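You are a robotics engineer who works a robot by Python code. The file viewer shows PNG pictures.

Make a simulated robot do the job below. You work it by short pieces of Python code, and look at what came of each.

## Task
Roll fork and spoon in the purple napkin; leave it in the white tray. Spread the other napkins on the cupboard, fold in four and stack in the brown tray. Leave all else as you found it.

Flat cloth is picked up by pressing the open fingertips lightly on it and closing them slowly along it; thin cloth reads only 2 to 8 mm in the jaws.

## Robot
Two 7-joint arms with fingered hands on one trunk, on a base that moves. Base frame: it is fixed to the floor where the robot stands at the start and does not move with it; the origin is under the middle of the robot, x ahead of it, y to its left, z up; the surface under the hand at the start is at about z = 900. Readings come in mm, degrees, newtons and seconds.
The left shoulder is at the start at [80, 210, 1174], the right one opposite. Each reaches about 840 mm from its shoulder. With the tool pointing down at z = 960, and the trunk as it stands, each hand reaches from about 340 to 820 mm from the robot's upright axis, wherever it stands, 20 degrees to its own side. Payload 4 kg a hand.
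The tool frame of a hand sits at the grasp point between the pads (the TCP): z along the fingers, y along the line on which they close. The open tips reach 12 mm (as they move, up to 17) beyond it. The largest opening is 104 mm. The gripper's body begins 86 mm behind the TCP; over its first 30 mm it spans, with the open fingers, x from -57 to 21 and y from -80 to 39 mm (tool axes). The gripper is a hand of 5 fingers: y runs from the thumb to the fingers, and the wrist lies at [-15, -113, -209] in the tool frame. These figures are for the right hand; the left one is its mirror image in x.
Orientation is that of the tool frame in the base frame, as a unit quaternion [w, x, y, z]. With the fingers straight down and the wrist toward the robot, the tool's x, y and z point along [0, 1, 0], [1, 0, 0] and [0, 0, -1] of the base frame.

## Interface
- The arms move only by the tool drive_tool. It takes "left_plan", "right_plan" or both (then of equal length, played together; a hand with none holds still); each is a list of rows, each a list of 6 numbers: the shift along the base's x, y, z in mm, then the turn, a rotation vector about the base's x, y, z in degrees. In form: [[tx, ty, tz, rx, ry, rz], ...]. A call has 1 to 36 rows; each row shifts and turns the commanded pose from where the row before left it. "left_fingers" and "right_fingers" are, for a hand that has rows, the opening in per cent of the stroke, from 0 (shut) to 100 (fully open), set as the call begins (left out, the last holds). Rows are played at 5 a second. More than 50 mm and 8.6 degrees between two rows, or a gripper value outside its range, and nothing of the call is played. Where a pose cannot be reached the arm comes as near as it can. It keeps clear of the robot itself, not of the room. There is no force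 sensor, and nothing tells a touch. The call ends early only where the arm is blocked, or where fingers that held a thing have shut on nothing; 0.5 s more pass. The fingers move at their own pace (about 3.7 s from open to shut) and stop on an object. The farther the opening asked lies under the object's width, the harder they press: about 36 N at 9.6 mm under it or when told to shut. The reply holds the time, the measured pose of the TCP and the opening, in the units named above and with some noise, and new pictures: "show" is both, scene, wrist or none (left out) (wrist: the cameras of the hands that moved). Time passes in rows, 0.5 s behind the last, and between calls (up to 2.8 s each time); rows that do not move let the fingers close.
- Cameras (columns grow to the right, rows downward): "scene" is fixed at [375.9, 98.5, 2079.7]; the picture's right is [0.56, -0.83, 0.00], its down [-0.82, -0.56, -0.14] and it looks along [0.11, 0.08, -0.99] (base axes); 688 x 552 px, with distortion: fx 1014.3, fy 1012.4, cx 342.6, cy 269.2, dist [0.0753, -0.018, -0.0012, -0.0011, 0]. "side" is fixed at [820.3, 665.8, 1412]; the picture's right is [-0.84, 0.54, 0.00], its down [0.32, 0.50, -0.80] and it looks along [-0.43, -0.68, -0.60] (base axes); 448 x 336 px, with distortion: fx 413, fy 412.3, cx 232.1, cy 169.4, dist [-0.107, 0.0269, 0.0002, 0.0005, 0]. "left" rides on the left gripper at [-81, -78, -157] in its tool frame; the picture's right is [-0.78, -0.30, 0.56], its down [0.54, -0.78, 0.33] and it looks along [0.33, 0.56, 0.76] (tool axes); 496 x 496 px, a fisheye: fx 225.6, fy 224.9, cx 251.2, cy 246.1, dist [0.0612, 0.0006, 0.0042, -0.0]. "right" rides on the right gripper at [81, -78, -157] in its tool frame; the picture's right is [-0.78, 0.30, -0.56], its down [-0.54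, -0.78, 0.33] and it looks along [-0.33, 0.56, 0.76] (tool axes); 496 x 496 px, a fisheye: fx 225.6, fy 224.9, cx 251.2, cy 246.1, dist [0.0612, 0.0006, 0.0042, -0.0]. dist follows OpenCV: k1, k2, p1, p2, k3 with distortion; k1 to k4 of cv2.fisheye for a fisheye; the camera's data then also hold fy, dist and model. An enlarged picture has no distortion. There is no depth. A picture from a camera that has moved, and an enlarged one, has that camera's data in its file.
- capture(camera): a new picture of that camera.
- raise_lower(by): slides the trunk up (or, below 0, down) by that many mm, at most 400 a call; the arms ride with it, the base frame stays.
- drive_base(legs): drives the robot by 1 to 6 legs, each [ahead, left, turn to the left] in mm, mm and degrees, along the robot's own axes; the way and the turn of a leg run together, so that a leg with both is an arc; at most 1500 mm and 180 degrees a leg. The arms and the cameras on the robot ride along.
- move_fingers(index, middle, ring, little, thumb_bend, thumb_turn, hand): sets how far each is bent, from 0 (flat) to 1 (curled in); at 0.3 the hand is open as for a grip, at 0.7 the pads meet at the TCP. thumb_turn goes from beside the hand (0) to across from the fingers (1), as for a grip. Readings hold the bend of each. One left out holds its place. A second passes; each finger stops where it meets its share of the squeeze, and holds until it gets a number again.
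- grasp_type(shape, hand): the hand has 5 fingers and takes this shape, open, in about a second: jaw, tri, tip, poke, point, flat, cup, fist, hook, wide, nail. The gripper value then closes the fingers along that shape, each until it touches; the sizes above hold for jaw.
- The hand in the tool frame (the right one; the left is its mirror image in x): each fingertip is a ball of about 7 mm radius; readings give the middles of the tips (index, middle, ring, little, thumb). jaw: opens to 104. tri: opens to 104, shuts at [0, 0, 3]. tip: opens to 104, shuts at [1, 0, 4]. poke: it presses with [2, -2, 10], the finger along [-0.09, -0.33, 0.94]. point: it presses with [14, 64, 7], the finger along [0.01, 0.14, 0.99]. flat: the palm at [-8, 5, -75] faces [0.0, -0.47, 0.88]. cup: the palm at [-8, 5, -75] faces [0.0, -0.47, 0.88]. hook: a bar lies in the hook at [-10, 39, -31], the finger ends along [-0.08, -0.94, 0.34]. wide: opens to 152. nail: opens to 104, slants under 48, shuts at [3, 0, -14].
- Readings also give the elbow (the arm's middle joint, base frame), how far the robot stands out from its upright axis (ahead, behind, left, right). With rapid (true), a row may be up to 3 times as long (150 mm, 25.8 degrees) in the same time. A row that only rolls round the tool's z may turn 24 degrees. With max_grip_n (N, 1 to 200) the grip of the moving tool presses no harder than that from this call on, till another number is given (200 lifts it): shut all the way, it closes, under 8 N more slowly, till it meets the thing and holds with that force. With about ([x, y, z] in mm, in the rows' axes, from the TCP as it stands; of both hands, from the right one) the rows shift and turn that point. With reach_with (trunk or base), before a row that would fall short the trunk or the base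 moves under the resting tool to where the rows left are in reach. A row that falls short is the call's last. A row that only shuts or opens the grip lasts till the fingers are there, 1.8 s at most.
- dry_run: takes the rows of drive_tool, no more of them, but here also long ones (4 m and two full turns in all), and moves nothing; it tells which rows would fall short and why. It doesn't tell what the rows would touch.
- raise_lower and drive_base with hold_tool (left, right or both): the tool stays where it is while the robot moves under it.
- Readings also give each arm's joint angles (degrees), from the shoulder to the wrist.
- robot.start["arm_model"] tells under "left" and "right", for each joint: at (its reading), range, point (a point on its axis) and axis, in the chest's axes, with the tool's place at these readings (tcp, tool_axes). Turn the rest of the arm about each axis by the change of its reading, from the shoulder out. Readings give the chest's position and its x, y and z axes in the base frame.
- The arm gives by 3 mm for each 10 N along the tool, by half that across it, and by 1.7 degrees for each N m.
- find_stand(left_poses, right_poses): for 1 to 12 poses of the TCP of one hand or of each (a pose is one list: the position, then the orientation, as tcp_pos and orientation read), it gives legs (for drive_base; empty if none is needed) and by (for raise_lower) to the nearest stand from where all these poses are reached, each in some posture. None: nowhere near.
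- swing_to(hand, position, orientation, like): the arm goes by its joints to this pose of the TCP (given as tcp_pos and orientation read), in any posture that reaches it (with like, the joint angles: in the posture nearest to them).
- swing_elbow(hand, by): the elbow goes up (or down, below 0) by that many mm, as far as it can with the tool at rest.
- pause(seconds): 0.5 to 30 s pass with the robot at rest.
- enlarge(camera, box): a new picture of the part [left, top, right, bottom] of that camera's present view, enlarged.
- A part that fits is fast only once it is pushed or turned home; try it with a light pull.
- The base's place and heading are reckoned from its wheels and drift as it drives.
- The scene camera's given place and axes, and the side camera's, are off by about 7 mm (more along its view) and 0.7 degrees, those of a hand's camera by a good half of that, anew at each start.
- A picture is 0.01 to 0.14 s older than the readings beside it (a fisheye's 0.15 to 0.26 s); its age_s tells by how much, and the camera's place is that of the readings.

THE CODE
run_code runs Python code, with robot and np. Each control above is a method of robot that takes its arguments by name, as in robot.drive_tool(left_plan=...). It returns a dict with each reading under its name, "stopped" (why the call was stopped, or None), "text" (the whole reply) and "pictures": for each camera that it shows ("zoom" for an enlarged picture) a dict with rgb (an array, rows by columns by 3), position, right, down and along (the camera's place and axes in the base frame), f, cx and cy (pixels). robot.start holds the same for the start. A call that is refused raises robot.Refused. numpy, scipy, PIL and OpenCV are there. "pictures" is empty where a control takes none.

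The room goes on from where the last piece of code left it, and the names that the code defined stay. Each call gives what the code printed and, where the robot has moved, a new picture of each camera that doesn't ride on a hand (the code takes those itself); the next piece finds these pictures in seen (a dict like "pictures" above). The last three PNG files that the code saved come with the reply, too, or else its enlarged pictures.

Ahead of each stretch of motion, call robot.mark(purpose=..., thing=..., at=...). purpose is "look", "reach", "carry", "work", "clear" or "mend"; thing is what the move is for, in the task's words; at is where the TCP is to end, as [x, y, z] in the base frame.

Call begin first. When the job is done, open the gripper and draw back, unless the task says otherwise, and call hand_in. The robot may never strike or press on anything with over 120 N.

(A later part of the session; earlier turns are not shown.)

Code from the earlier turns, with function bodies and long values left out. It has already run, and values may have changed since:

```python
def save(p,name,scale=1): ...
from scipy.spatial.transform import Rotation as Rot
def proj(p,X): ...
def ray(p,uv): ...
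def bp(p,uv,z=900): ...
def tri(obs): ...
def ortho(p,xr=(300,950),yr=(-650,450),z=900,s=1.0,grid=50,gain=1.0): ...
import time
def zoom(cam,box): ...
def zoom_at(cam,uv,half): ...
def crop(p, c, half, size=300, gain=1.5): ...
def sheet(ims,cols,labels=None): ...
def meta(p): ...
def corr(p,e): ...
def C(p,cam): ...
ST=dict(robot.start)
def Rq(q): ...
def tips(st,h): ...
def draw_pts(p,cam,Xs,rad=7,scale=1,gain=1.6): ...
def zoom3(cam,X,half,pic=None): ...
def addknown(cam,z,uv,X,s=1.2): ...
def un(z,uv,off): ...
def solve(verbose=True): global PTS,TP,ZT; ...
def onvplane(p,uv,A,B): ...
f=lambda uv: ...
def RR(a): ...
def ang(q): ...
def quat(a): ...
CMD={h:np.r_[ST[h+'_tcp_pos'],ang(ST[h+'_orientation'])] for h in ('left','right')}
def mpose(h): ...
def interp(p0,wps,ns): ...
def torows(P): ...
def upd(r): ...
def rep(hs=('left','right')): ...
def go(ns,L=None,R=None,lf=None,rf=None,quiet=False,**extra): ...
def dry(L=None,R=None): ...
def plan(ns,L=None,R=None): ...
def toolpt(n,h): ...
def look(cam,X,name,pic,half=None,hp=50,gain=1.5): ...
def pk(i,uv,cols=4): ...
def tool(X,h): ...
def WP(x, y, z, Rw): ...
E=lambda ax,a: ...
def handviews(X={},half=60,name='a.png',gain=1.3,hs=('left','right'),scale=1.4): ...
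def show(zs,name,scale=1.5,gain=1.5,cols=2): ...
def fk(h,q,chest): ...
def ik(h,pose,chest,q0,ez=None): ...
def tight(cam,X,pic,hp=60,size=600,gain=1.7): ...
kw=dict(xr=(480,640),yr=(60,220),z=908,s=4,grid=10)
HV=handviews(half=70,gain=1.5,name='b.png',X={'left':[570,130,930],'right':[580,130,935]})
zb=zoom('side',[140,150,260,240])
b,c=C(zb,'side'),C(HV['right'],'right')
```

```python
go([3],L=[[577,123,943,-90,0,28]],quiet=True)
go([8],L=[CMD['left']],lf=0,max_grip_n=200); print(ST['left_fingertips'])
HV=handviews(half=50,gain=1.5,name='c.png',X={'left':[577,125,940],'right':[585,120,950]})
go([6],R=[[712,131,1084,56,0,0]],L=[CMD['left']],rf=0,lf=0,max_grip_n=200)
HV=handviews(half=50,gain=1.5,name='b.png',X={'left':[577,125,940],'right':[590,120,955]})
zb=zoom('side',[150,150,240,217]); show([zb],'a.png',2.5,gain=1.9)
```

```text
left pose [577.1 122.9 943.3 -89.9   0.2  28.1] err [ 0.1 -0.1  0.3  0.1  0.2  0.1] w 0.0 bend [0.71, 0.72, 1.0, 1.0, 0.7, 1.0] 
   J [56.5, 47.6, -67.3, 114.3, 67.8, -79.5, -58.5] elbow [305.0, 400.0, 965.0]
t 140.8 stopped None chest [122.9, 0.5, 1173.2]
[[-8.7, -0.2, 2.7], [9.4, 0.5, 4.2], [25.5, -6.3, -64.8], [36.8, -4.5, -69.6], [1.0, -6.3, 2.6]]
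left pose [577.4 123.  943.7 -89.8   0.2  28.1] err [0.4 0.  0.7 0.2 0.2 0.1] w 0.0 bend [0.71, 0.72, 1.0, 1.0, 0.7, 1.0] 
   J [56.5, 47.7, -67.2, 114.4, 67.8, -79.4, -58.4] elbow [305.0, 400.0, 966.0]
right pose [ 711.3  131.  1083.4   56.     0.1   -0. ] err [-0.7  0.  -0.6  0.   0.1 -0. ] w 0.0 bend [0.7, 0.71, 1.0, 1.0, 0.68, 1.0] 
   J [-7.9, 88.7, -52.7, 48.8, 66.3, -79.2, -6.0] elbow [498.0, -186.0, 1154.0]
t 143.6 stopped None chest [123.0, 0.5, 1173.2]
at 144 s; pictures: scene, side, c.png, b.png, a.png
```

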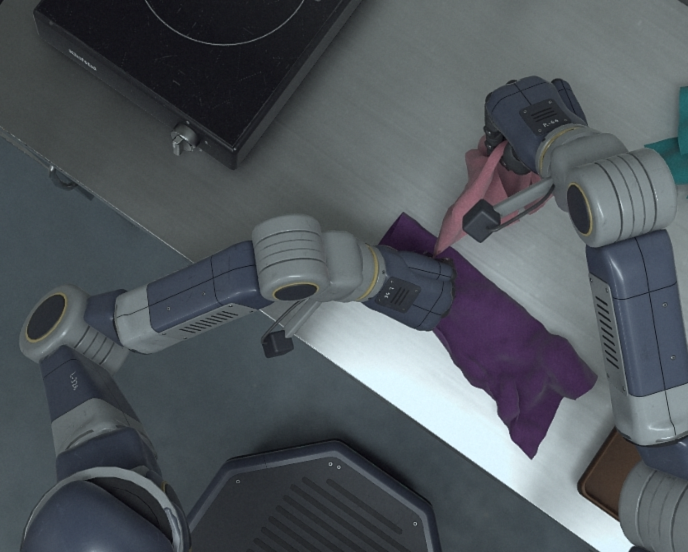

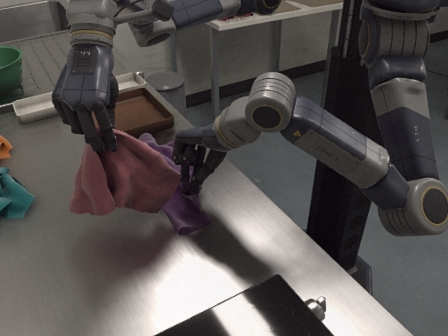

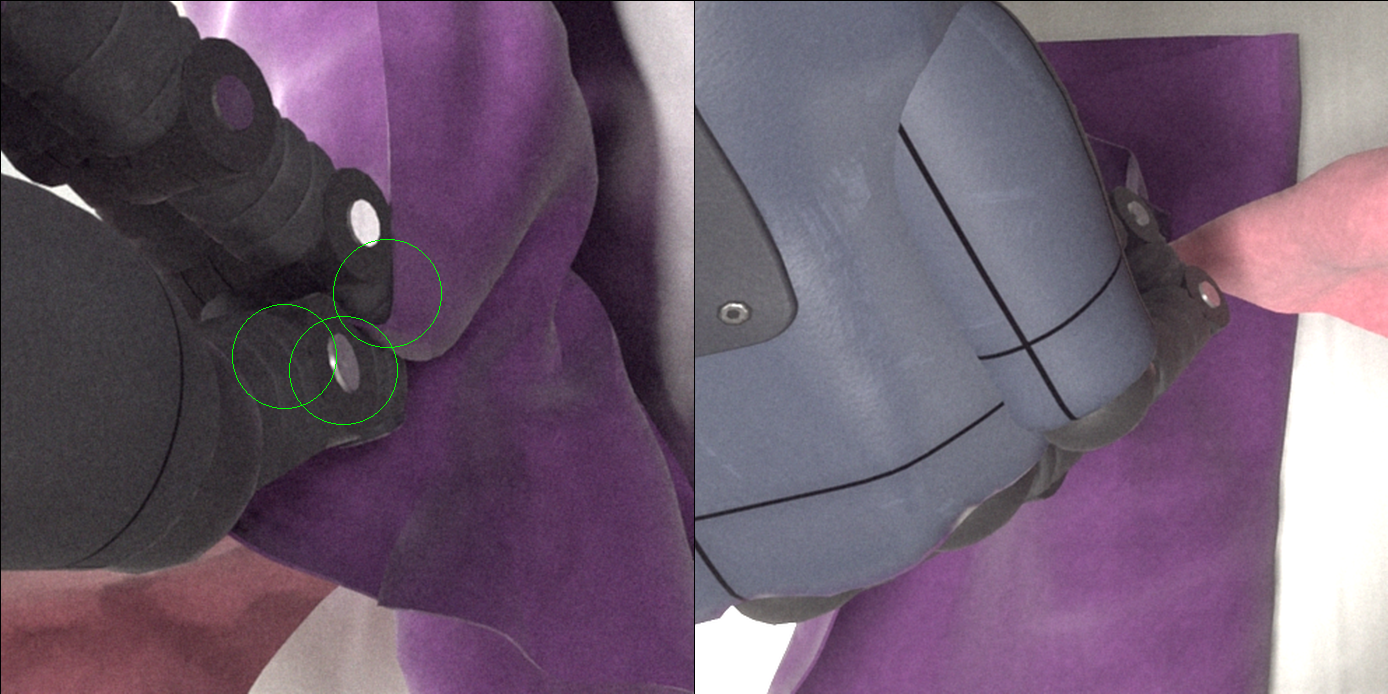

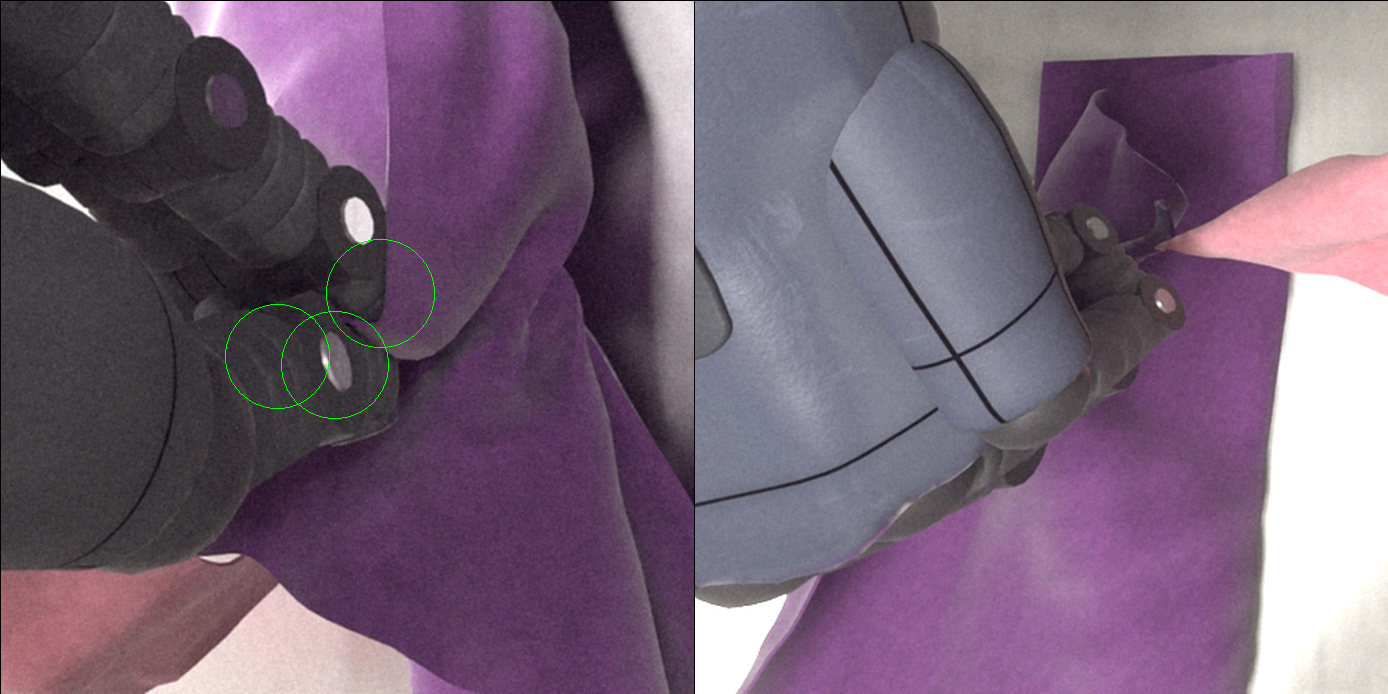

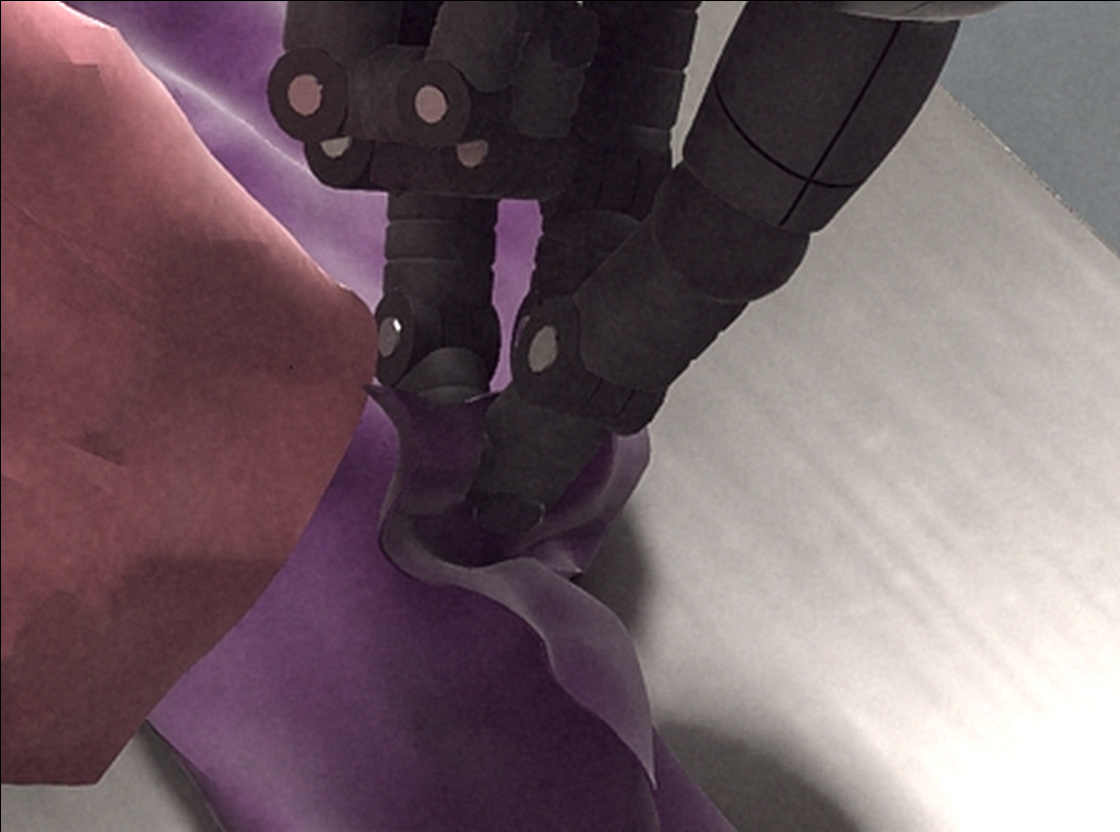

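```python
go([8],R=[[727,132,1098,56,0,0]],L=[CMD['left']])
HV=handviews(half=40,gain=1.5,name='b.png',X={'left':[577,125,940],'right':[595,120,955]})
zb=zoom('side',[150,150,240,217]); show([zb],'a.png',2.5,gain=1.9)
```

```text
left pose [579.4 123.7 946.2 -89.7   0.2  28.5] err [2.4 0.7 3.2 0.3 0.2 0.5] w 0.0 bend [0.71, 0.72, 1.0, 1.0, 0.7, 1.0] 
   J [56.3, 48.0, -66.8, 114.3, 67.9, -79.3, -58.5] elbow [306.0, 400.0, 967.0]
right pose [ 725.2  132.  1094.2   56.2    0.3    0. ] err [-1.8  0.  -3.8  0.2  0.3  0. ] w 0.0 bend [0.7, 0.73, 1.0, 1.0, 0.68, 1.0] 
   J [-10.2, 91.3, -51.9, 41.9, 66.9, -79.2, -9.7] elbow [497.0, -174.0, 1168.0]
t 146.5 stopped None chest [123.0, 0.5, 1173.2]
at 148 s; pictures: scene, side, b.png, a.png
```

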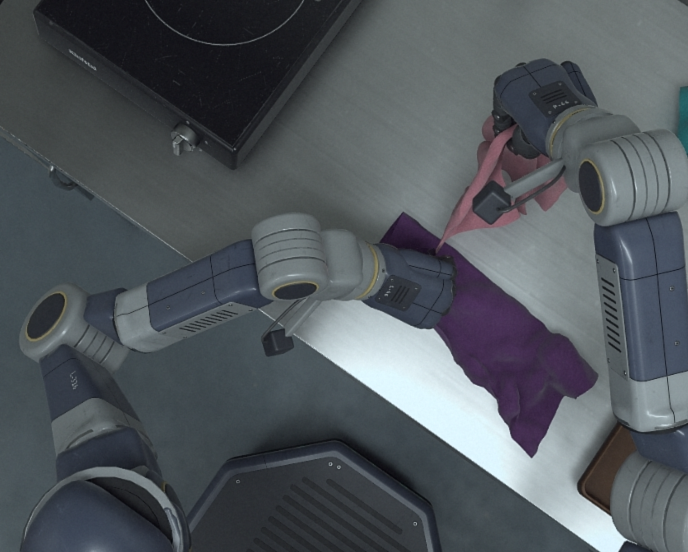

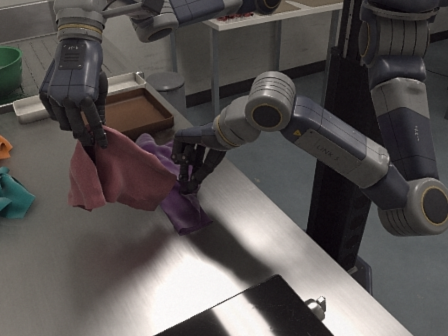

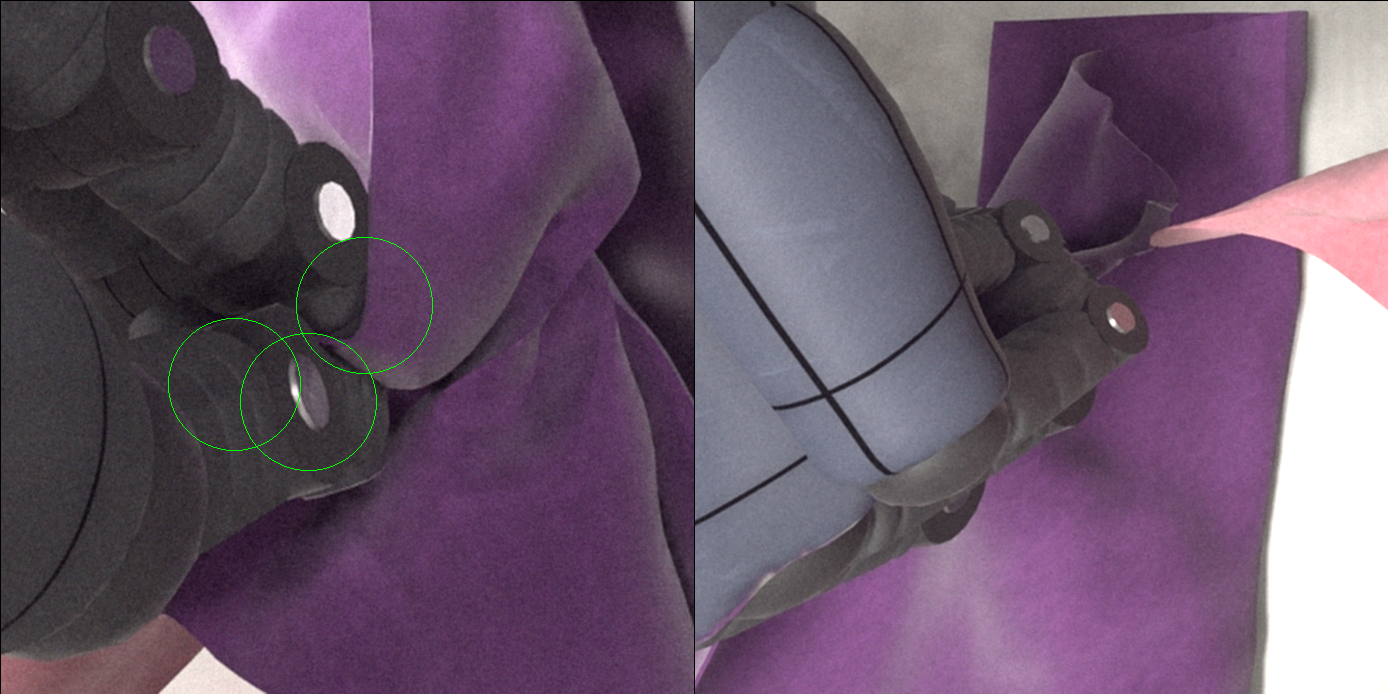

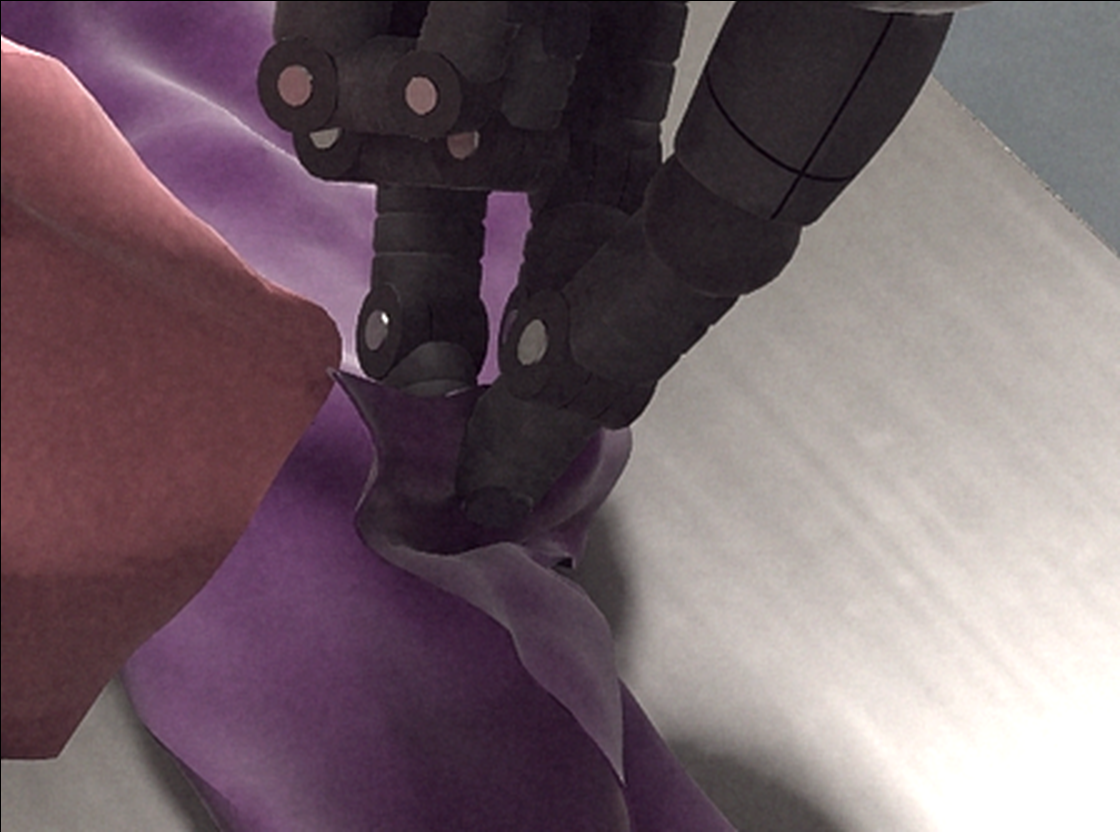

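```python
go([8],R=[[742,133,1112,56,0,0]],L=[CMD['left']])
HV=handviews(half=40,gain=1.5,name='b.png',X={'left':[577,125,940],'right':[597,120,958]})
zb=zoom('side',[150,150,240,217]); show([zb],'a.png',2.5,gain=1.9)
```

```text
left pose [582.2 124.5 948.8 -89.6   0.1  29. ] err [5.2 1.5 5.8 0.4 0.1 1. ] w 0.0 bend [0.71, 0.71, 1.0, 1.0, 0.7, 1.0] 
   J [56.1, 48.4, -66.5, 114.1, 67.9, -79.1, -58.5] elbow [307.0, 401.0, 968.0]
right pose [ 737.4  134.  1104.3   56.3    0.7    0.5] err [-4.6  1.  -7.7  0.3  0.7  0.5] w 0.0 bend [0.7, 0.74, 1.0, 1.0, 0.68, 1.0] 
   J [-13.0, 94.3, -51.0, 33.9, 67.6, -79.1, -13.7] elbow [495.0, -159.0, 1183.0]
t 152.6 stopped None chest [123.1, 0.6, 1173.2]
at 154 s; pictures: scene, side, b.png, a.png
```

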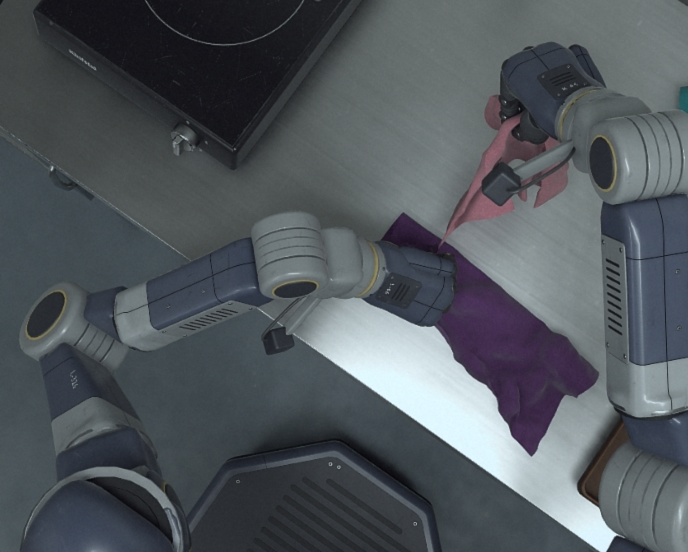

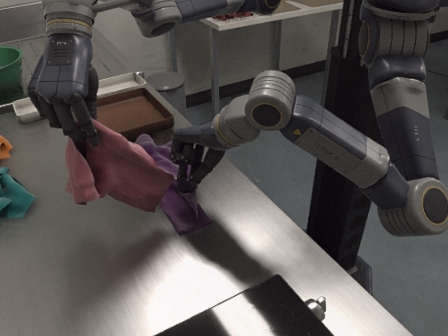

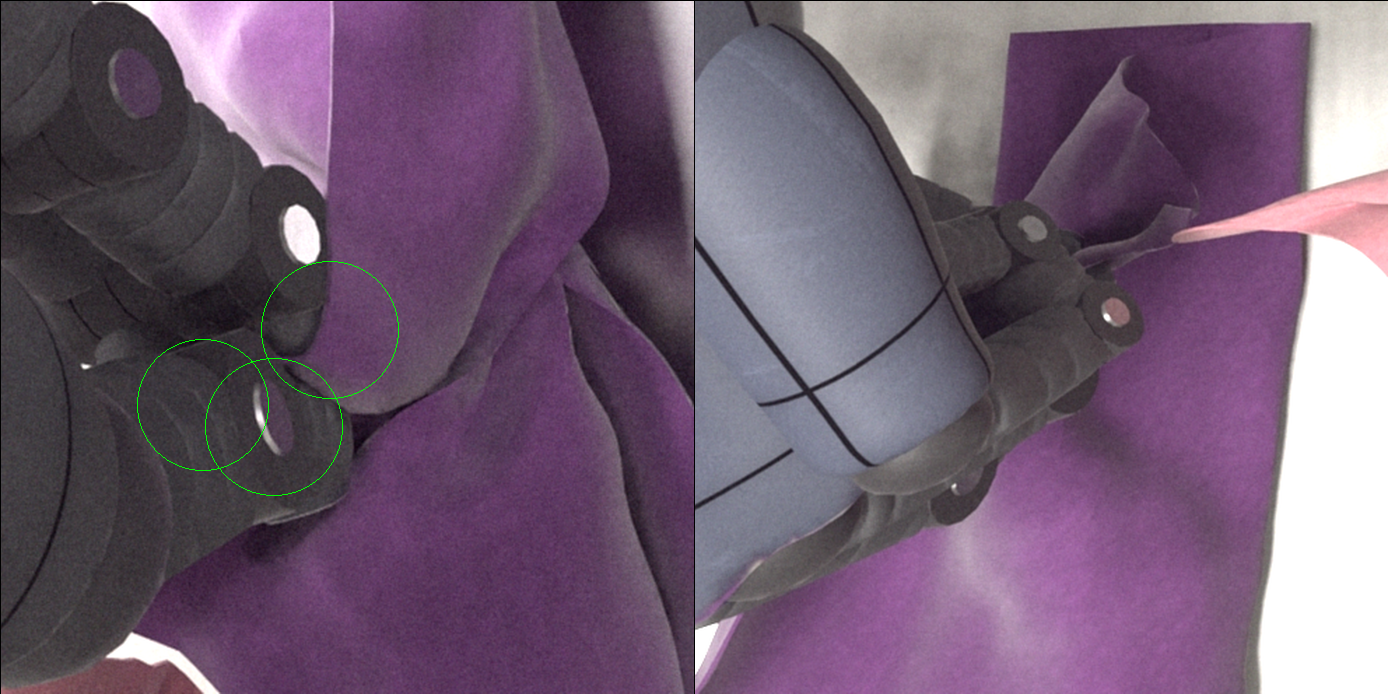

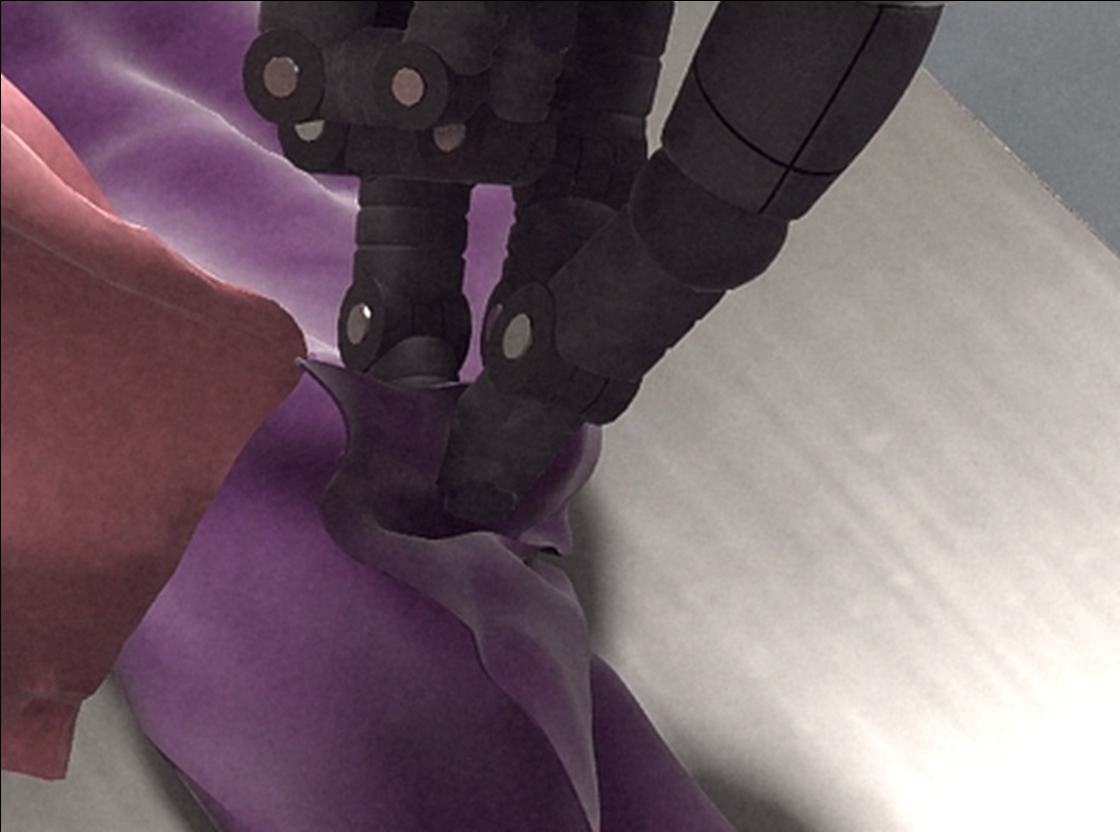

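```python
Lk,e=tri([(C(zb,'side'),np.array((302,360))/2.5),(C(HV['right'],'right'),np.array((1188-694,230))/1.4)]); print(Lk,e)
sheet([tight('right',Lk,HV['right_full'],70,gain=1.3),tight('side',Lk,seen['side'],50,gain=2.4),tight('scene',Lk,seen['scene'],60)],3).save('a.png')
print(np.linalg.norm(Lk-HV['right_full']['position']))
```

```text
[610.5 131.5 975.2] [0.4, 0.4]
289.3441895044723
at 157 s; pictures: a.png
```

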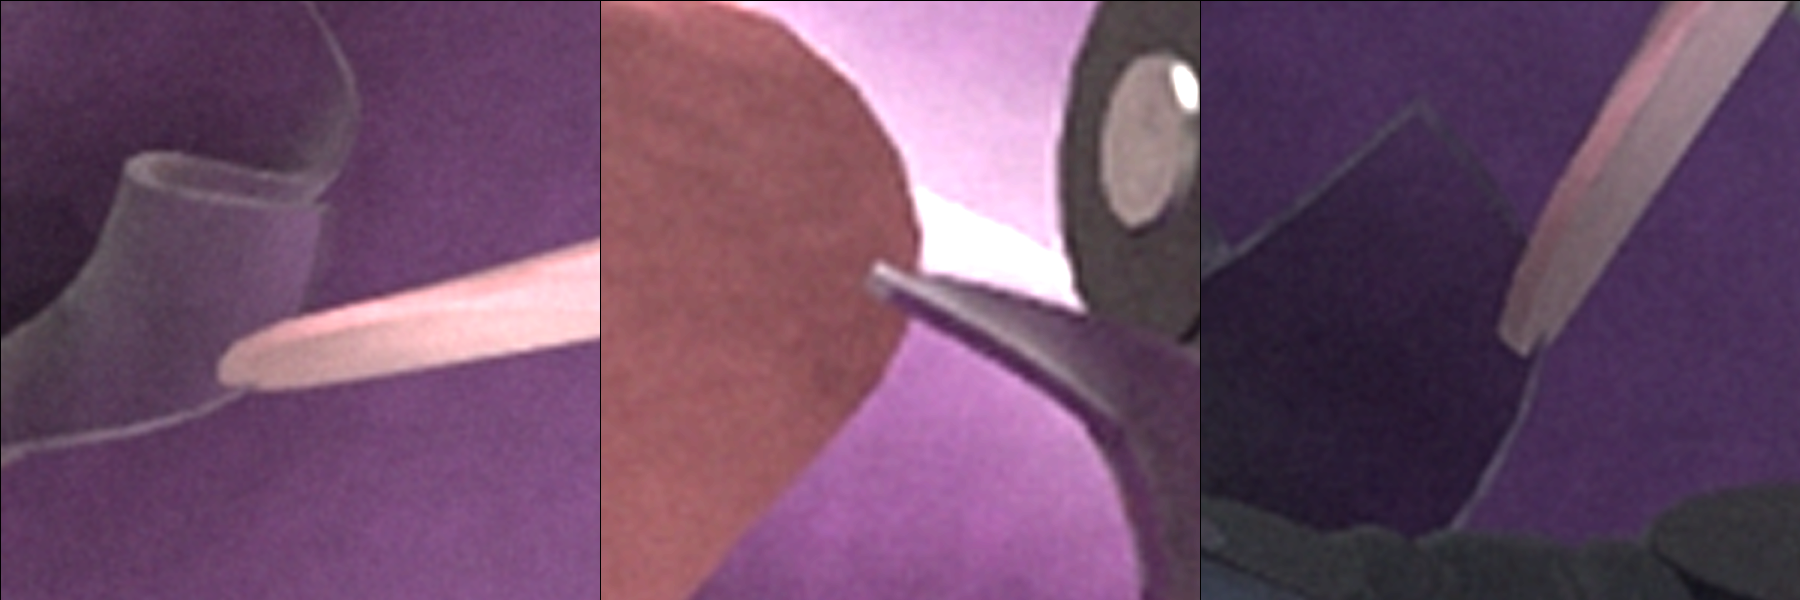

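```python
t0=time.time()
go([7],R=[[749,133,1119,56,0,0]],L=[[567,122,934,-90,0,28]]); print(time.time()-t0)
HV=handviews(half=40,gain=1.5,name='b.png',X={'left':[572,125,935],'right':[597,125,960]})
zb=zoom('side',[150,150,240,217]); show([zb],'a.png',2.5,gain=1.9)
```

```text
left pose [574.9 124.4 942.8 -89.3  -0.2  29.5] err [ 7.9  2.4  8.8  0.7 -0.2  1.5] w 0.0 bend [0.71, 0.71, 1.0, 1.0, 0.7, 1.0] 
   J [58.2, 46.0, -68.0, 115.9, 66.5, -78.8, -59.3] elbow [296.0, 398.0, 960.0]
right pose [ 742.4  134.3 1107.3   56.7    1.3    0.6] err [ -6.6   1.3 -11.7   0.7   1.3   0.6] w 0.0 bend [0.67, 0.77, 1.0, 1.0, 0.7, 0.99] 
   J [-14.5, 95.7, -50.7, 29.7, 67.8, -79.2, -16.0] elbow [493.0, -151.0, 1191.0]
t 158.5 stopped None chest [123.0, 0.6, 1173.2]
23.527129411697388
at 160 s; pictures: scene, side, b.png, a.png
```

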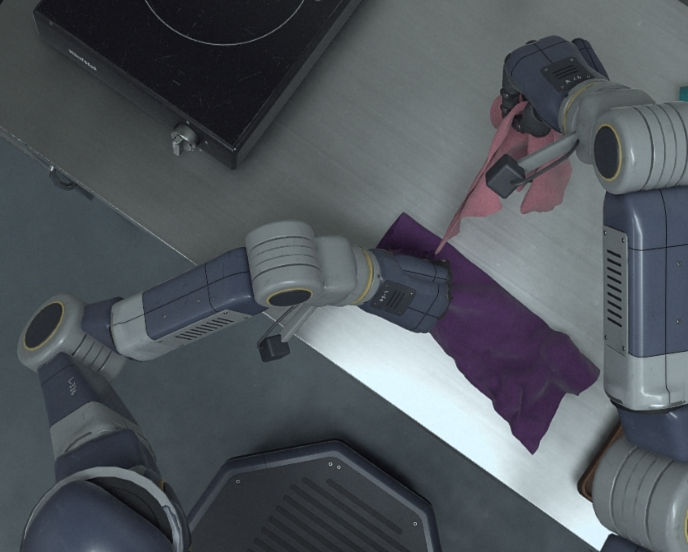

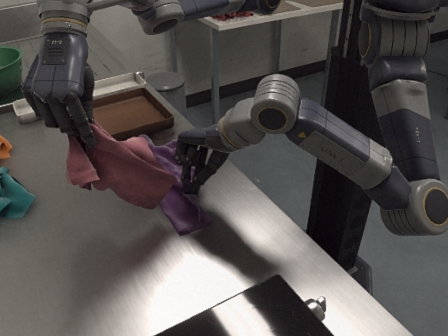

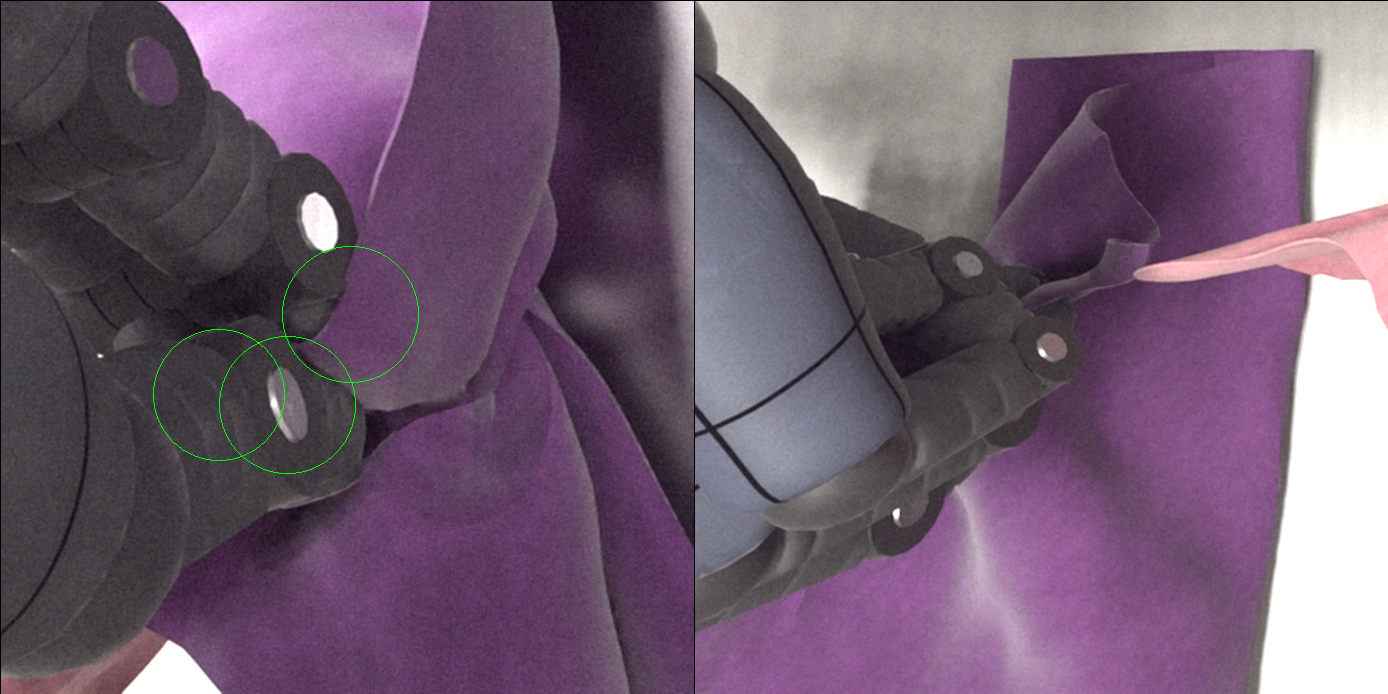

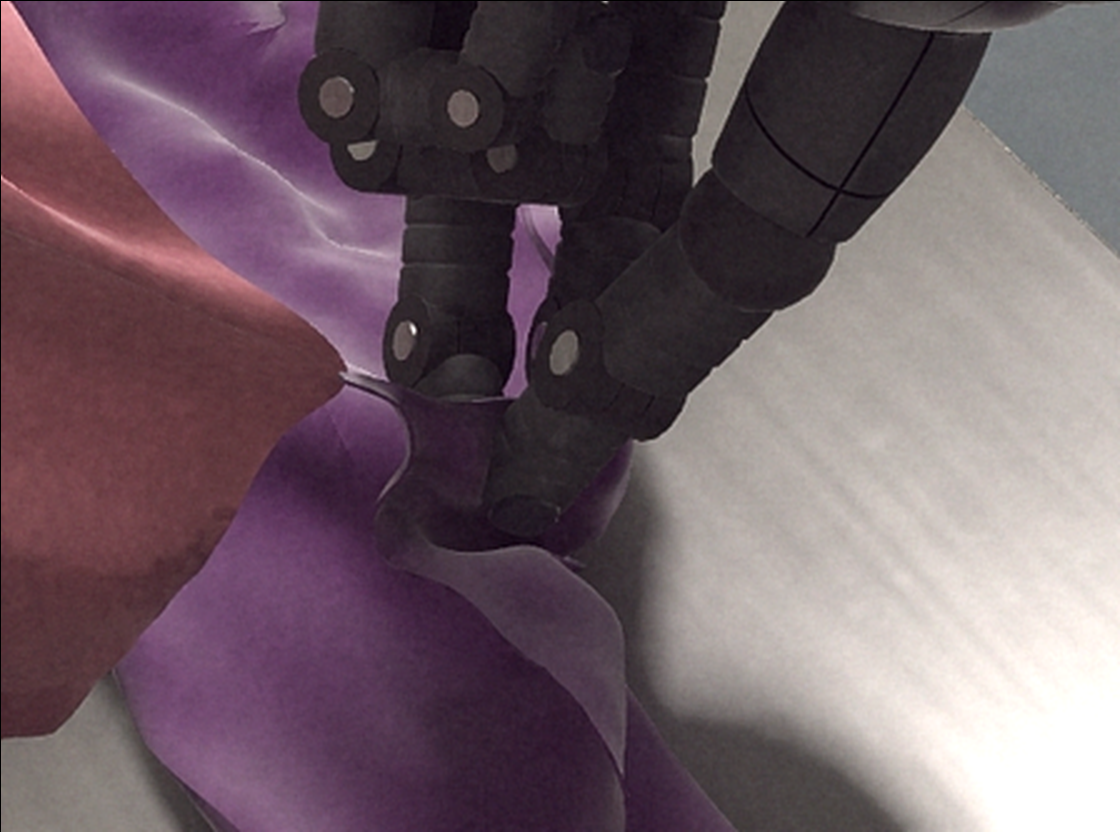

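```python
Lk,e=tri([(C(zb,'side'),np.array((342,375))/2.5),(C(HV['right'],'right'),np.array((1140-694,272))/1.4)]); print(Lk,e)
sheet([tight('right',Lk,HV['right_full'],70,gain=1.3),tight('side',Lk,seen['side'],50,gain=2.4),tight('scene',Lk,seen['scene'],60)],3).save('a.png')
```

```text
[603.4 129.9 968.6] [0.2, 0.2]
at 160 s; pictures: a.png
```

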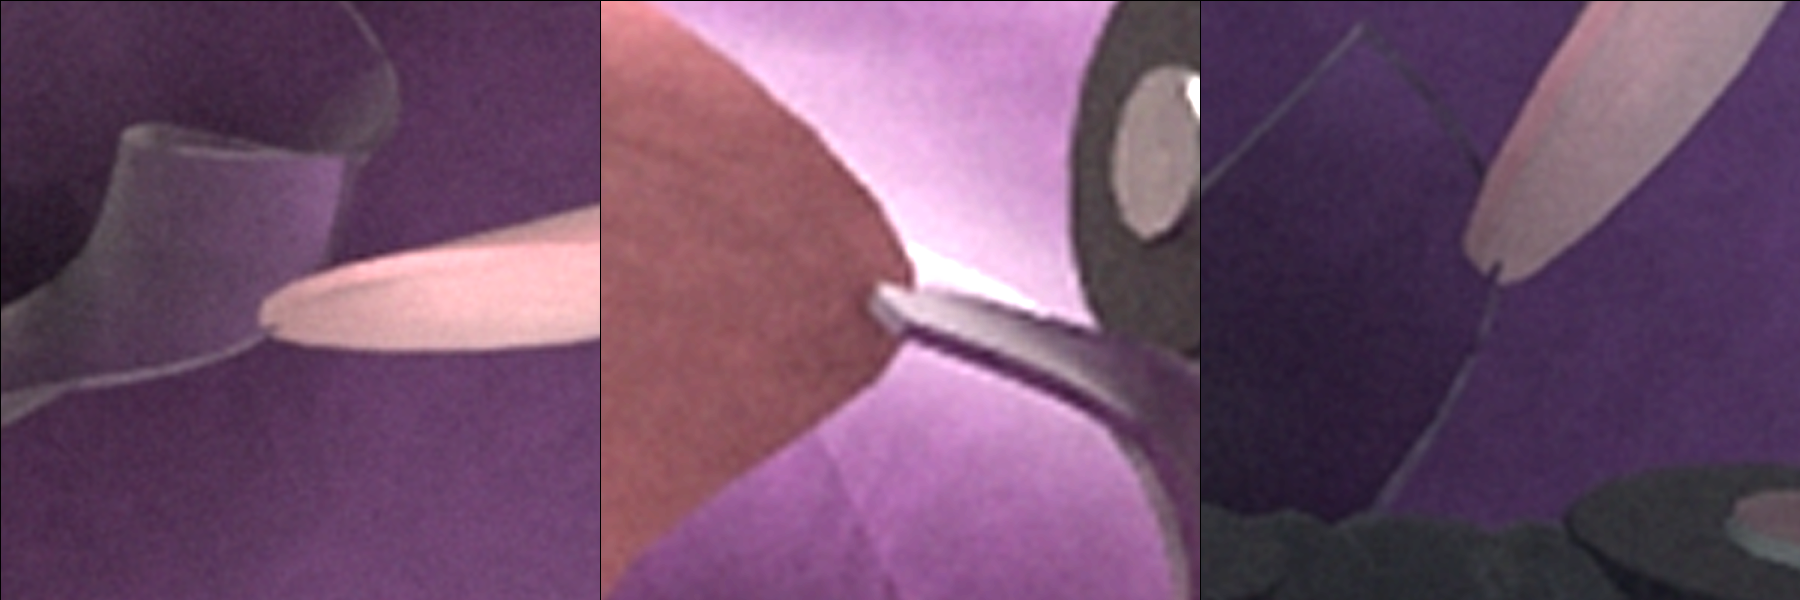

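```python
u=CMD['right'][:3]-CMD['left'][:3]; u/=np.linalg.norm(u); print(u)
def turn(p,ax,a,shift=(0,0,0)):
    Rw=Rot.from_rotvec(np.array(ax)*np.radians(a))*Rot.from_euler('ZYX',p[3:],degrees=True)
    return np.r_[np.array(p[:3])+shift,Rw.as_euler('ZYX',degrees=True)]
L0=CMD['left'].copy();R0p=CMD['right'].copy()
for a in (45,-45):
    print('left',a,turn(L0,u,a),RR(turn(L0,u,a)[3:]).apply([[15,-113,-209],[-81,-78,-157]])+L0[:3]); dry(L=[turn(L0,u,a/2),turn(L0,u,a)])
    print('right',a,turn(R0p,u,a),RR(turn(R0p,u,a)[3:]).apply([[-15,-113,-209],[81,-78,-157]])+R0p[:3]); dry(R=[turn(R0p,u,a/2),turn(R0p,u,a)])
```

```text
[0.7 0.  0.7]
left 45 [567.  122.  934.  -55.   30.3  35.7] [[ 472.6   65.3 1145. ]
 [ 422.5   53.8 1042.5]]
every row is in reach
left fingertips at the last pose, as now bent (base frame): [[561.0, 121.0, 926.0], [577.0, 126.0, 934.0], [570.0, 86.0, 994.0], [578.0, 86.0, 1004.0], [566.0, 127.0, 935.0]]
right 45 [ 749.   133.  1119.    85.7  -28.9   12.2] [[ 793.1  -66.9 1240.5]
 [ 692.   -13.9 1230.7]]
right hand would fall short: row 2 (row 2: joint 4 at its end (1 is at the shoulder); short by 1.0 mm and 7.0 degrees; no clear posture reaches the last pose from here; it does with the base 100.0 mm ahead and 0.0 to the left; it does with the tool turned by [19.0, -18.0, -14.0] degrees about the base axes; with reach_with the robot looks for a place from which the rows are in reach)
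right fingertips at the last pose, as now bent (base frame): [[737.0, 138.0, 1119.0], [760.0, 116.0, 1115.0], [784.0, 98.0, 1169.0], [797.0, 94.0, 1170.0], [742.0, 127.0, 1116.0]]
left -45 [ 567.   122.   934.  -125.9  -29.1   39.6] [[ 574.9  340.6 1028. ]
 [ 495.1  299.8  956.5]]
every row is in reach
left fingertips at the last pose, as now bent (base frame): [[561.0, 120.0, 927.0], [576.0, 116.0, 936.0], [570.0, 163.0, 990.0], [579.0, 165.0, 999.0], [572.0, 123.0, 930.0]]
right -45 [ 749.   133.  1119.    19.    17.8  -26. ] [[ 677.8  191.3 1338.6]
 [ 663.1  253.3 1243.3]]
right hand would fall short: row 2 (row 2: joint 4 at its end (1 is at the shoulder); short by 1.0 mm and 21.0 degrees; no clear posture reaches the last pose from here; it does with the base 71.0 mm ahead and 71.0 to the left; it does with the tool turned by [28.0, -10.0, 2.0] degrees about the base axes; with reach_with the robot looks for a place from which the rows are in reach)
right fingertips at the last pose, as now bent (base frame): [[747.0, 140.0, 1109.0], [740.0, 122.0, 1134.0], [763.0, 144.0, 1187.0], [767.0, 137.0, 1198.0], [740.0, 134.0, 1117.0]]
at 160 s; pictures: scene, side
```

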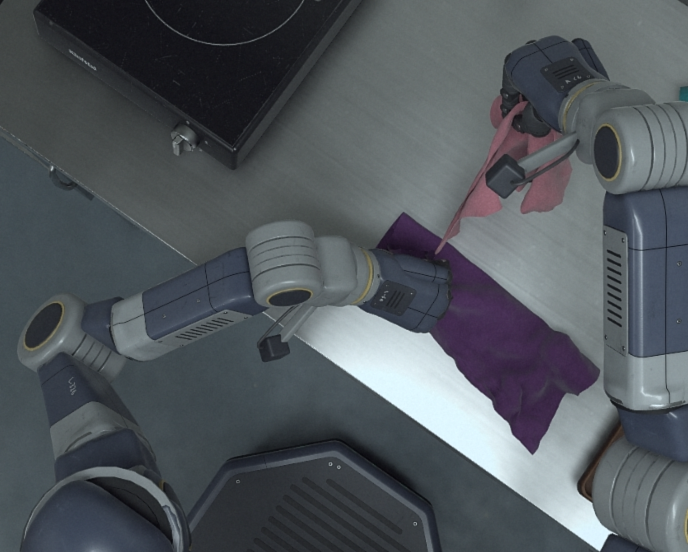

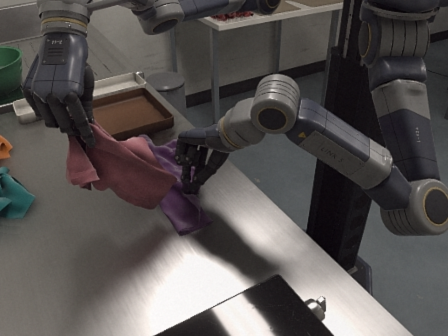

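```python
go([9],L=[turn(L0,u,45,(1,0,2))],R=[turn(R0p,u,-15)])
zb=zoom('side',[140,140,240,215]); show([zb],'a.png',2,gain=1.9)
if np.linalg.norm(mpose('right')[:3]-CMD['right'][:3])>4:
    go([7,7],L=[turn(L0,u,5,(1,0,2)),turn(L0,u,-35,(1,0,2))],R=[turn(R0p,u,7),turn(R0p,u,28)])
    zb=zoom('side',[140,140,240,215]); show([zb],'b.png',2,gain=1.9)
```

```text
left pose [575.  122.9 943.3 -54.4  29.6  36.9] err [ 7.   0.9  7.3  0.7 -0.7  1.1] w 0.0 bend [0.71, 0.71, 1.0, 1.0, 0.7, 1.0] 
   J [25.0, 64.3, -75.3, 110.6, 35.8, -108.5, -8.6] elbow [435.0, 340.0, 1037.0]
right pose [ 743.2  134.3 1109.1   45.4    8.6   -6.5] err [-5.8  1.3 -9.9  0.6  0.9  0.7] w 0.0 bend [0.67, 0.77, 1.0, 1.0, 0.7, 0.99] 
   J [-22.5, 100.8, -57.7, 20.8, 59.7, -82.3, -7.3] elbow [480.0, -113.0, 1218.0]
t 161.9 stopped None chest [123.3, 0.4, 1172.0]
left pose [ 573.9  124.3  943.2 -116.2  -23.7   36.3] err [ 5.9  2.3  7.2  0.6 -0.3  1.2] w 0.0 bend [0.71, 0.71, 1.0, 1.0, 0.7, 1.0] 
   J [61.6, 42.2, -62.9, 92.9, 105.6, -84.8, -101.9] elbow [277.0, 389.0, 944.0]
right pose [ 744.5  134.2 1107.5   75.1  -16.3    9.7] err [ -4.5   1.2 -11.5   0.4   1.    0.5] w 0.0 bend [0.67, 0.77, 1.0, 1.0, 0.7, 0.99] 
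   J [-11.3, 91.0, -34.1, 21.5, 82.5, -79.3, -46.0] elbow [496.0, -164.0, 1162.0]
t 165.7 stopped None chest [123.1, 0.4, 1172.9]
at 166 s; pictures: scene, side, a.png, b.png
```

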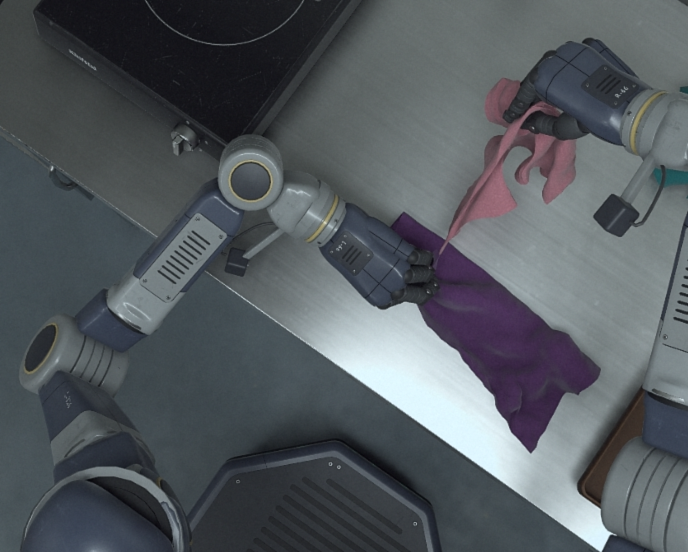

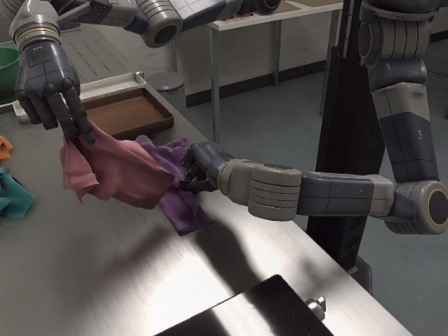

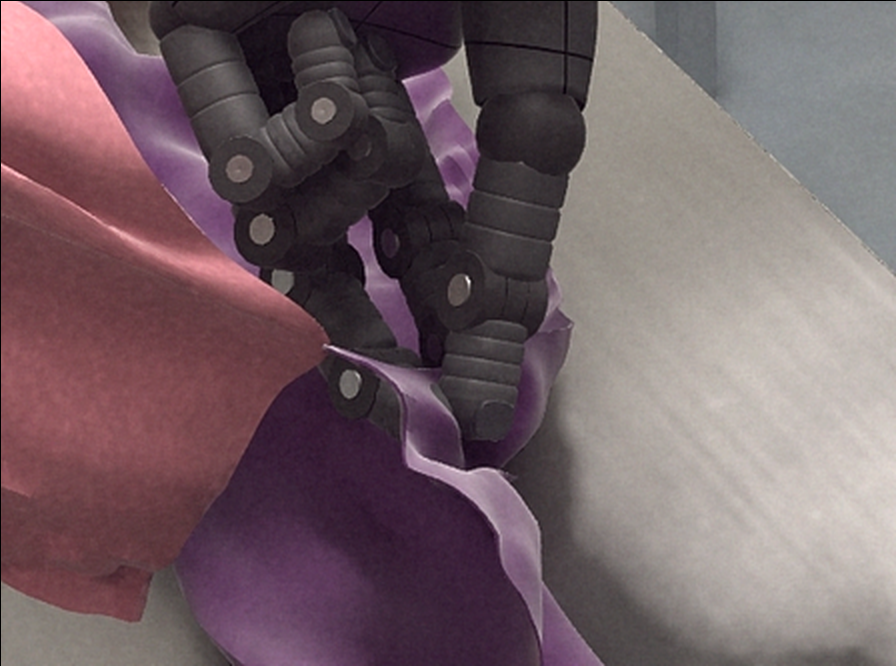

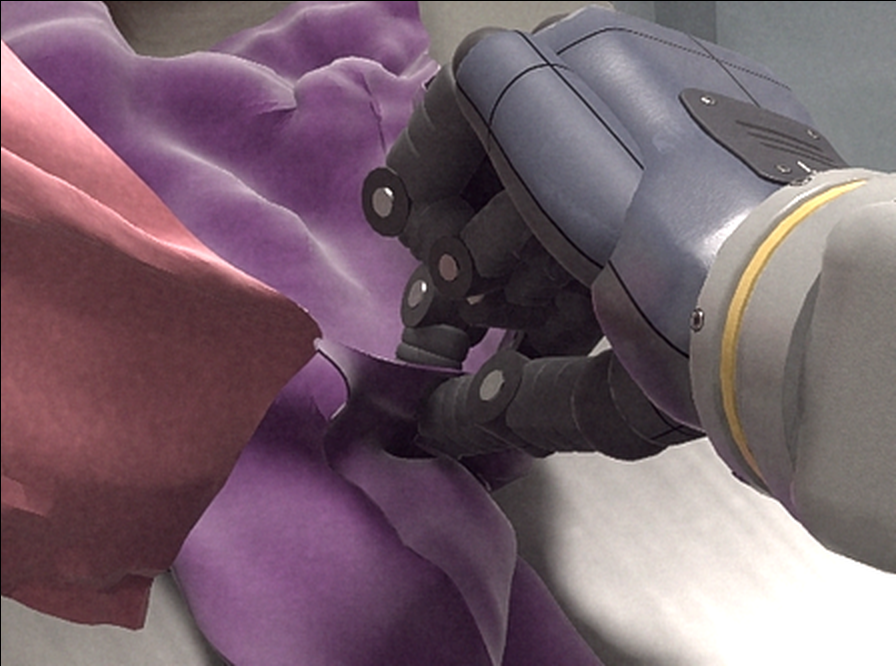

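```python
go([3,7],L=[turn(L0,u,-30,(8,1,9)),[590,124,955,-90,0,28]],R=[turn(R0p,u,24,(-30,-2,-30)),[650,128,1015,56,0,0]])
zb=zoom('side',[130,130,240,213]); show([zb],'a.png',2,gain=1.9)
# shake: out to about 30 N and straight back to slack
dl=np.array([-20,-1,-18.]); dr=np.array([80,4,86.]); z6=[0,0,0,0,0,0]
f=lambda d:[float(x) for x in d]+[0,0,0]
r=robot.drive_tool(left_plan=[f(dl),z6,f(-dl*0.5),z6],right_plan=[f(dr),z6,f(-dr*0.5),z6],rapid=True); upd(r)
CMD['left'][:3]+=dl*.5; CMD['right'][:3]+=dr*.5; rep()
zb=zoom('side',[130,130,240,213]); show([zb],'b.png',2,gain=1.9)
```

```text
left pose [589.6 123.9 954.8 -90.1   0.1  28.2] err [-0.4 -0.1 -0.2 -0.1  0.1  0.2] w 0.0 bend [0.71, 0.71, 1.0, 1.0, 0.7, 1.0] 
   J [56.4, 55.3, -69.7, 111.8, 73.0, -74.7, -56.7] elbow [319.0, 421.0, 997.0]
right pose [ 649.6  127.6 1015.1   56.     0.1   -0. ] err [-0.4 -0.4  0.1  0.   0.1 -0. ] w 0.0 bend [0.66, 0.77, 1.0, 1.0, 0.7, 1.0] 
   J [-2.1, 74.9, -54.8, 71.4, 58.1, -79.5, 5.3] elbow [486.0, -217.0, 1084.0]
t 169.9 stopped None chest [122.8, 0.4, 1173.1]
left pose [579.8 123.3 945.8 -90.1   0.1  28.2] err [-0.2 -0.2 -0.2 -0.1  0.1  0.2] w 0.0 bend [0.71, 0.71, 1.0, 1.0, 0.7, 1.0] 
   J [58.4, 53.0, -71.5, 113.8, 71.3, -74.6, -56.9] elbow [308.0, 420.0, 988.0]
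right pose [ 689.8  130.1 1058.3   56.2    0.1    0.1] err [-0.2  0.1  0.3  0.2  0.1  0.1] w 0.0 bend [0.66, 0.77, 1.0, 1.0, 0.7, 1.0] 
   J [-6.0, 82.9, -51.5, 57.8, 62.0, -80.1, -1.9] elbow [495.0, -196.0, 1124.0]
t 172.1 stopped None chest [123.0, 0.4, 1173.0]
at 172 s; pictures: scene, side, a.png, b.png
```

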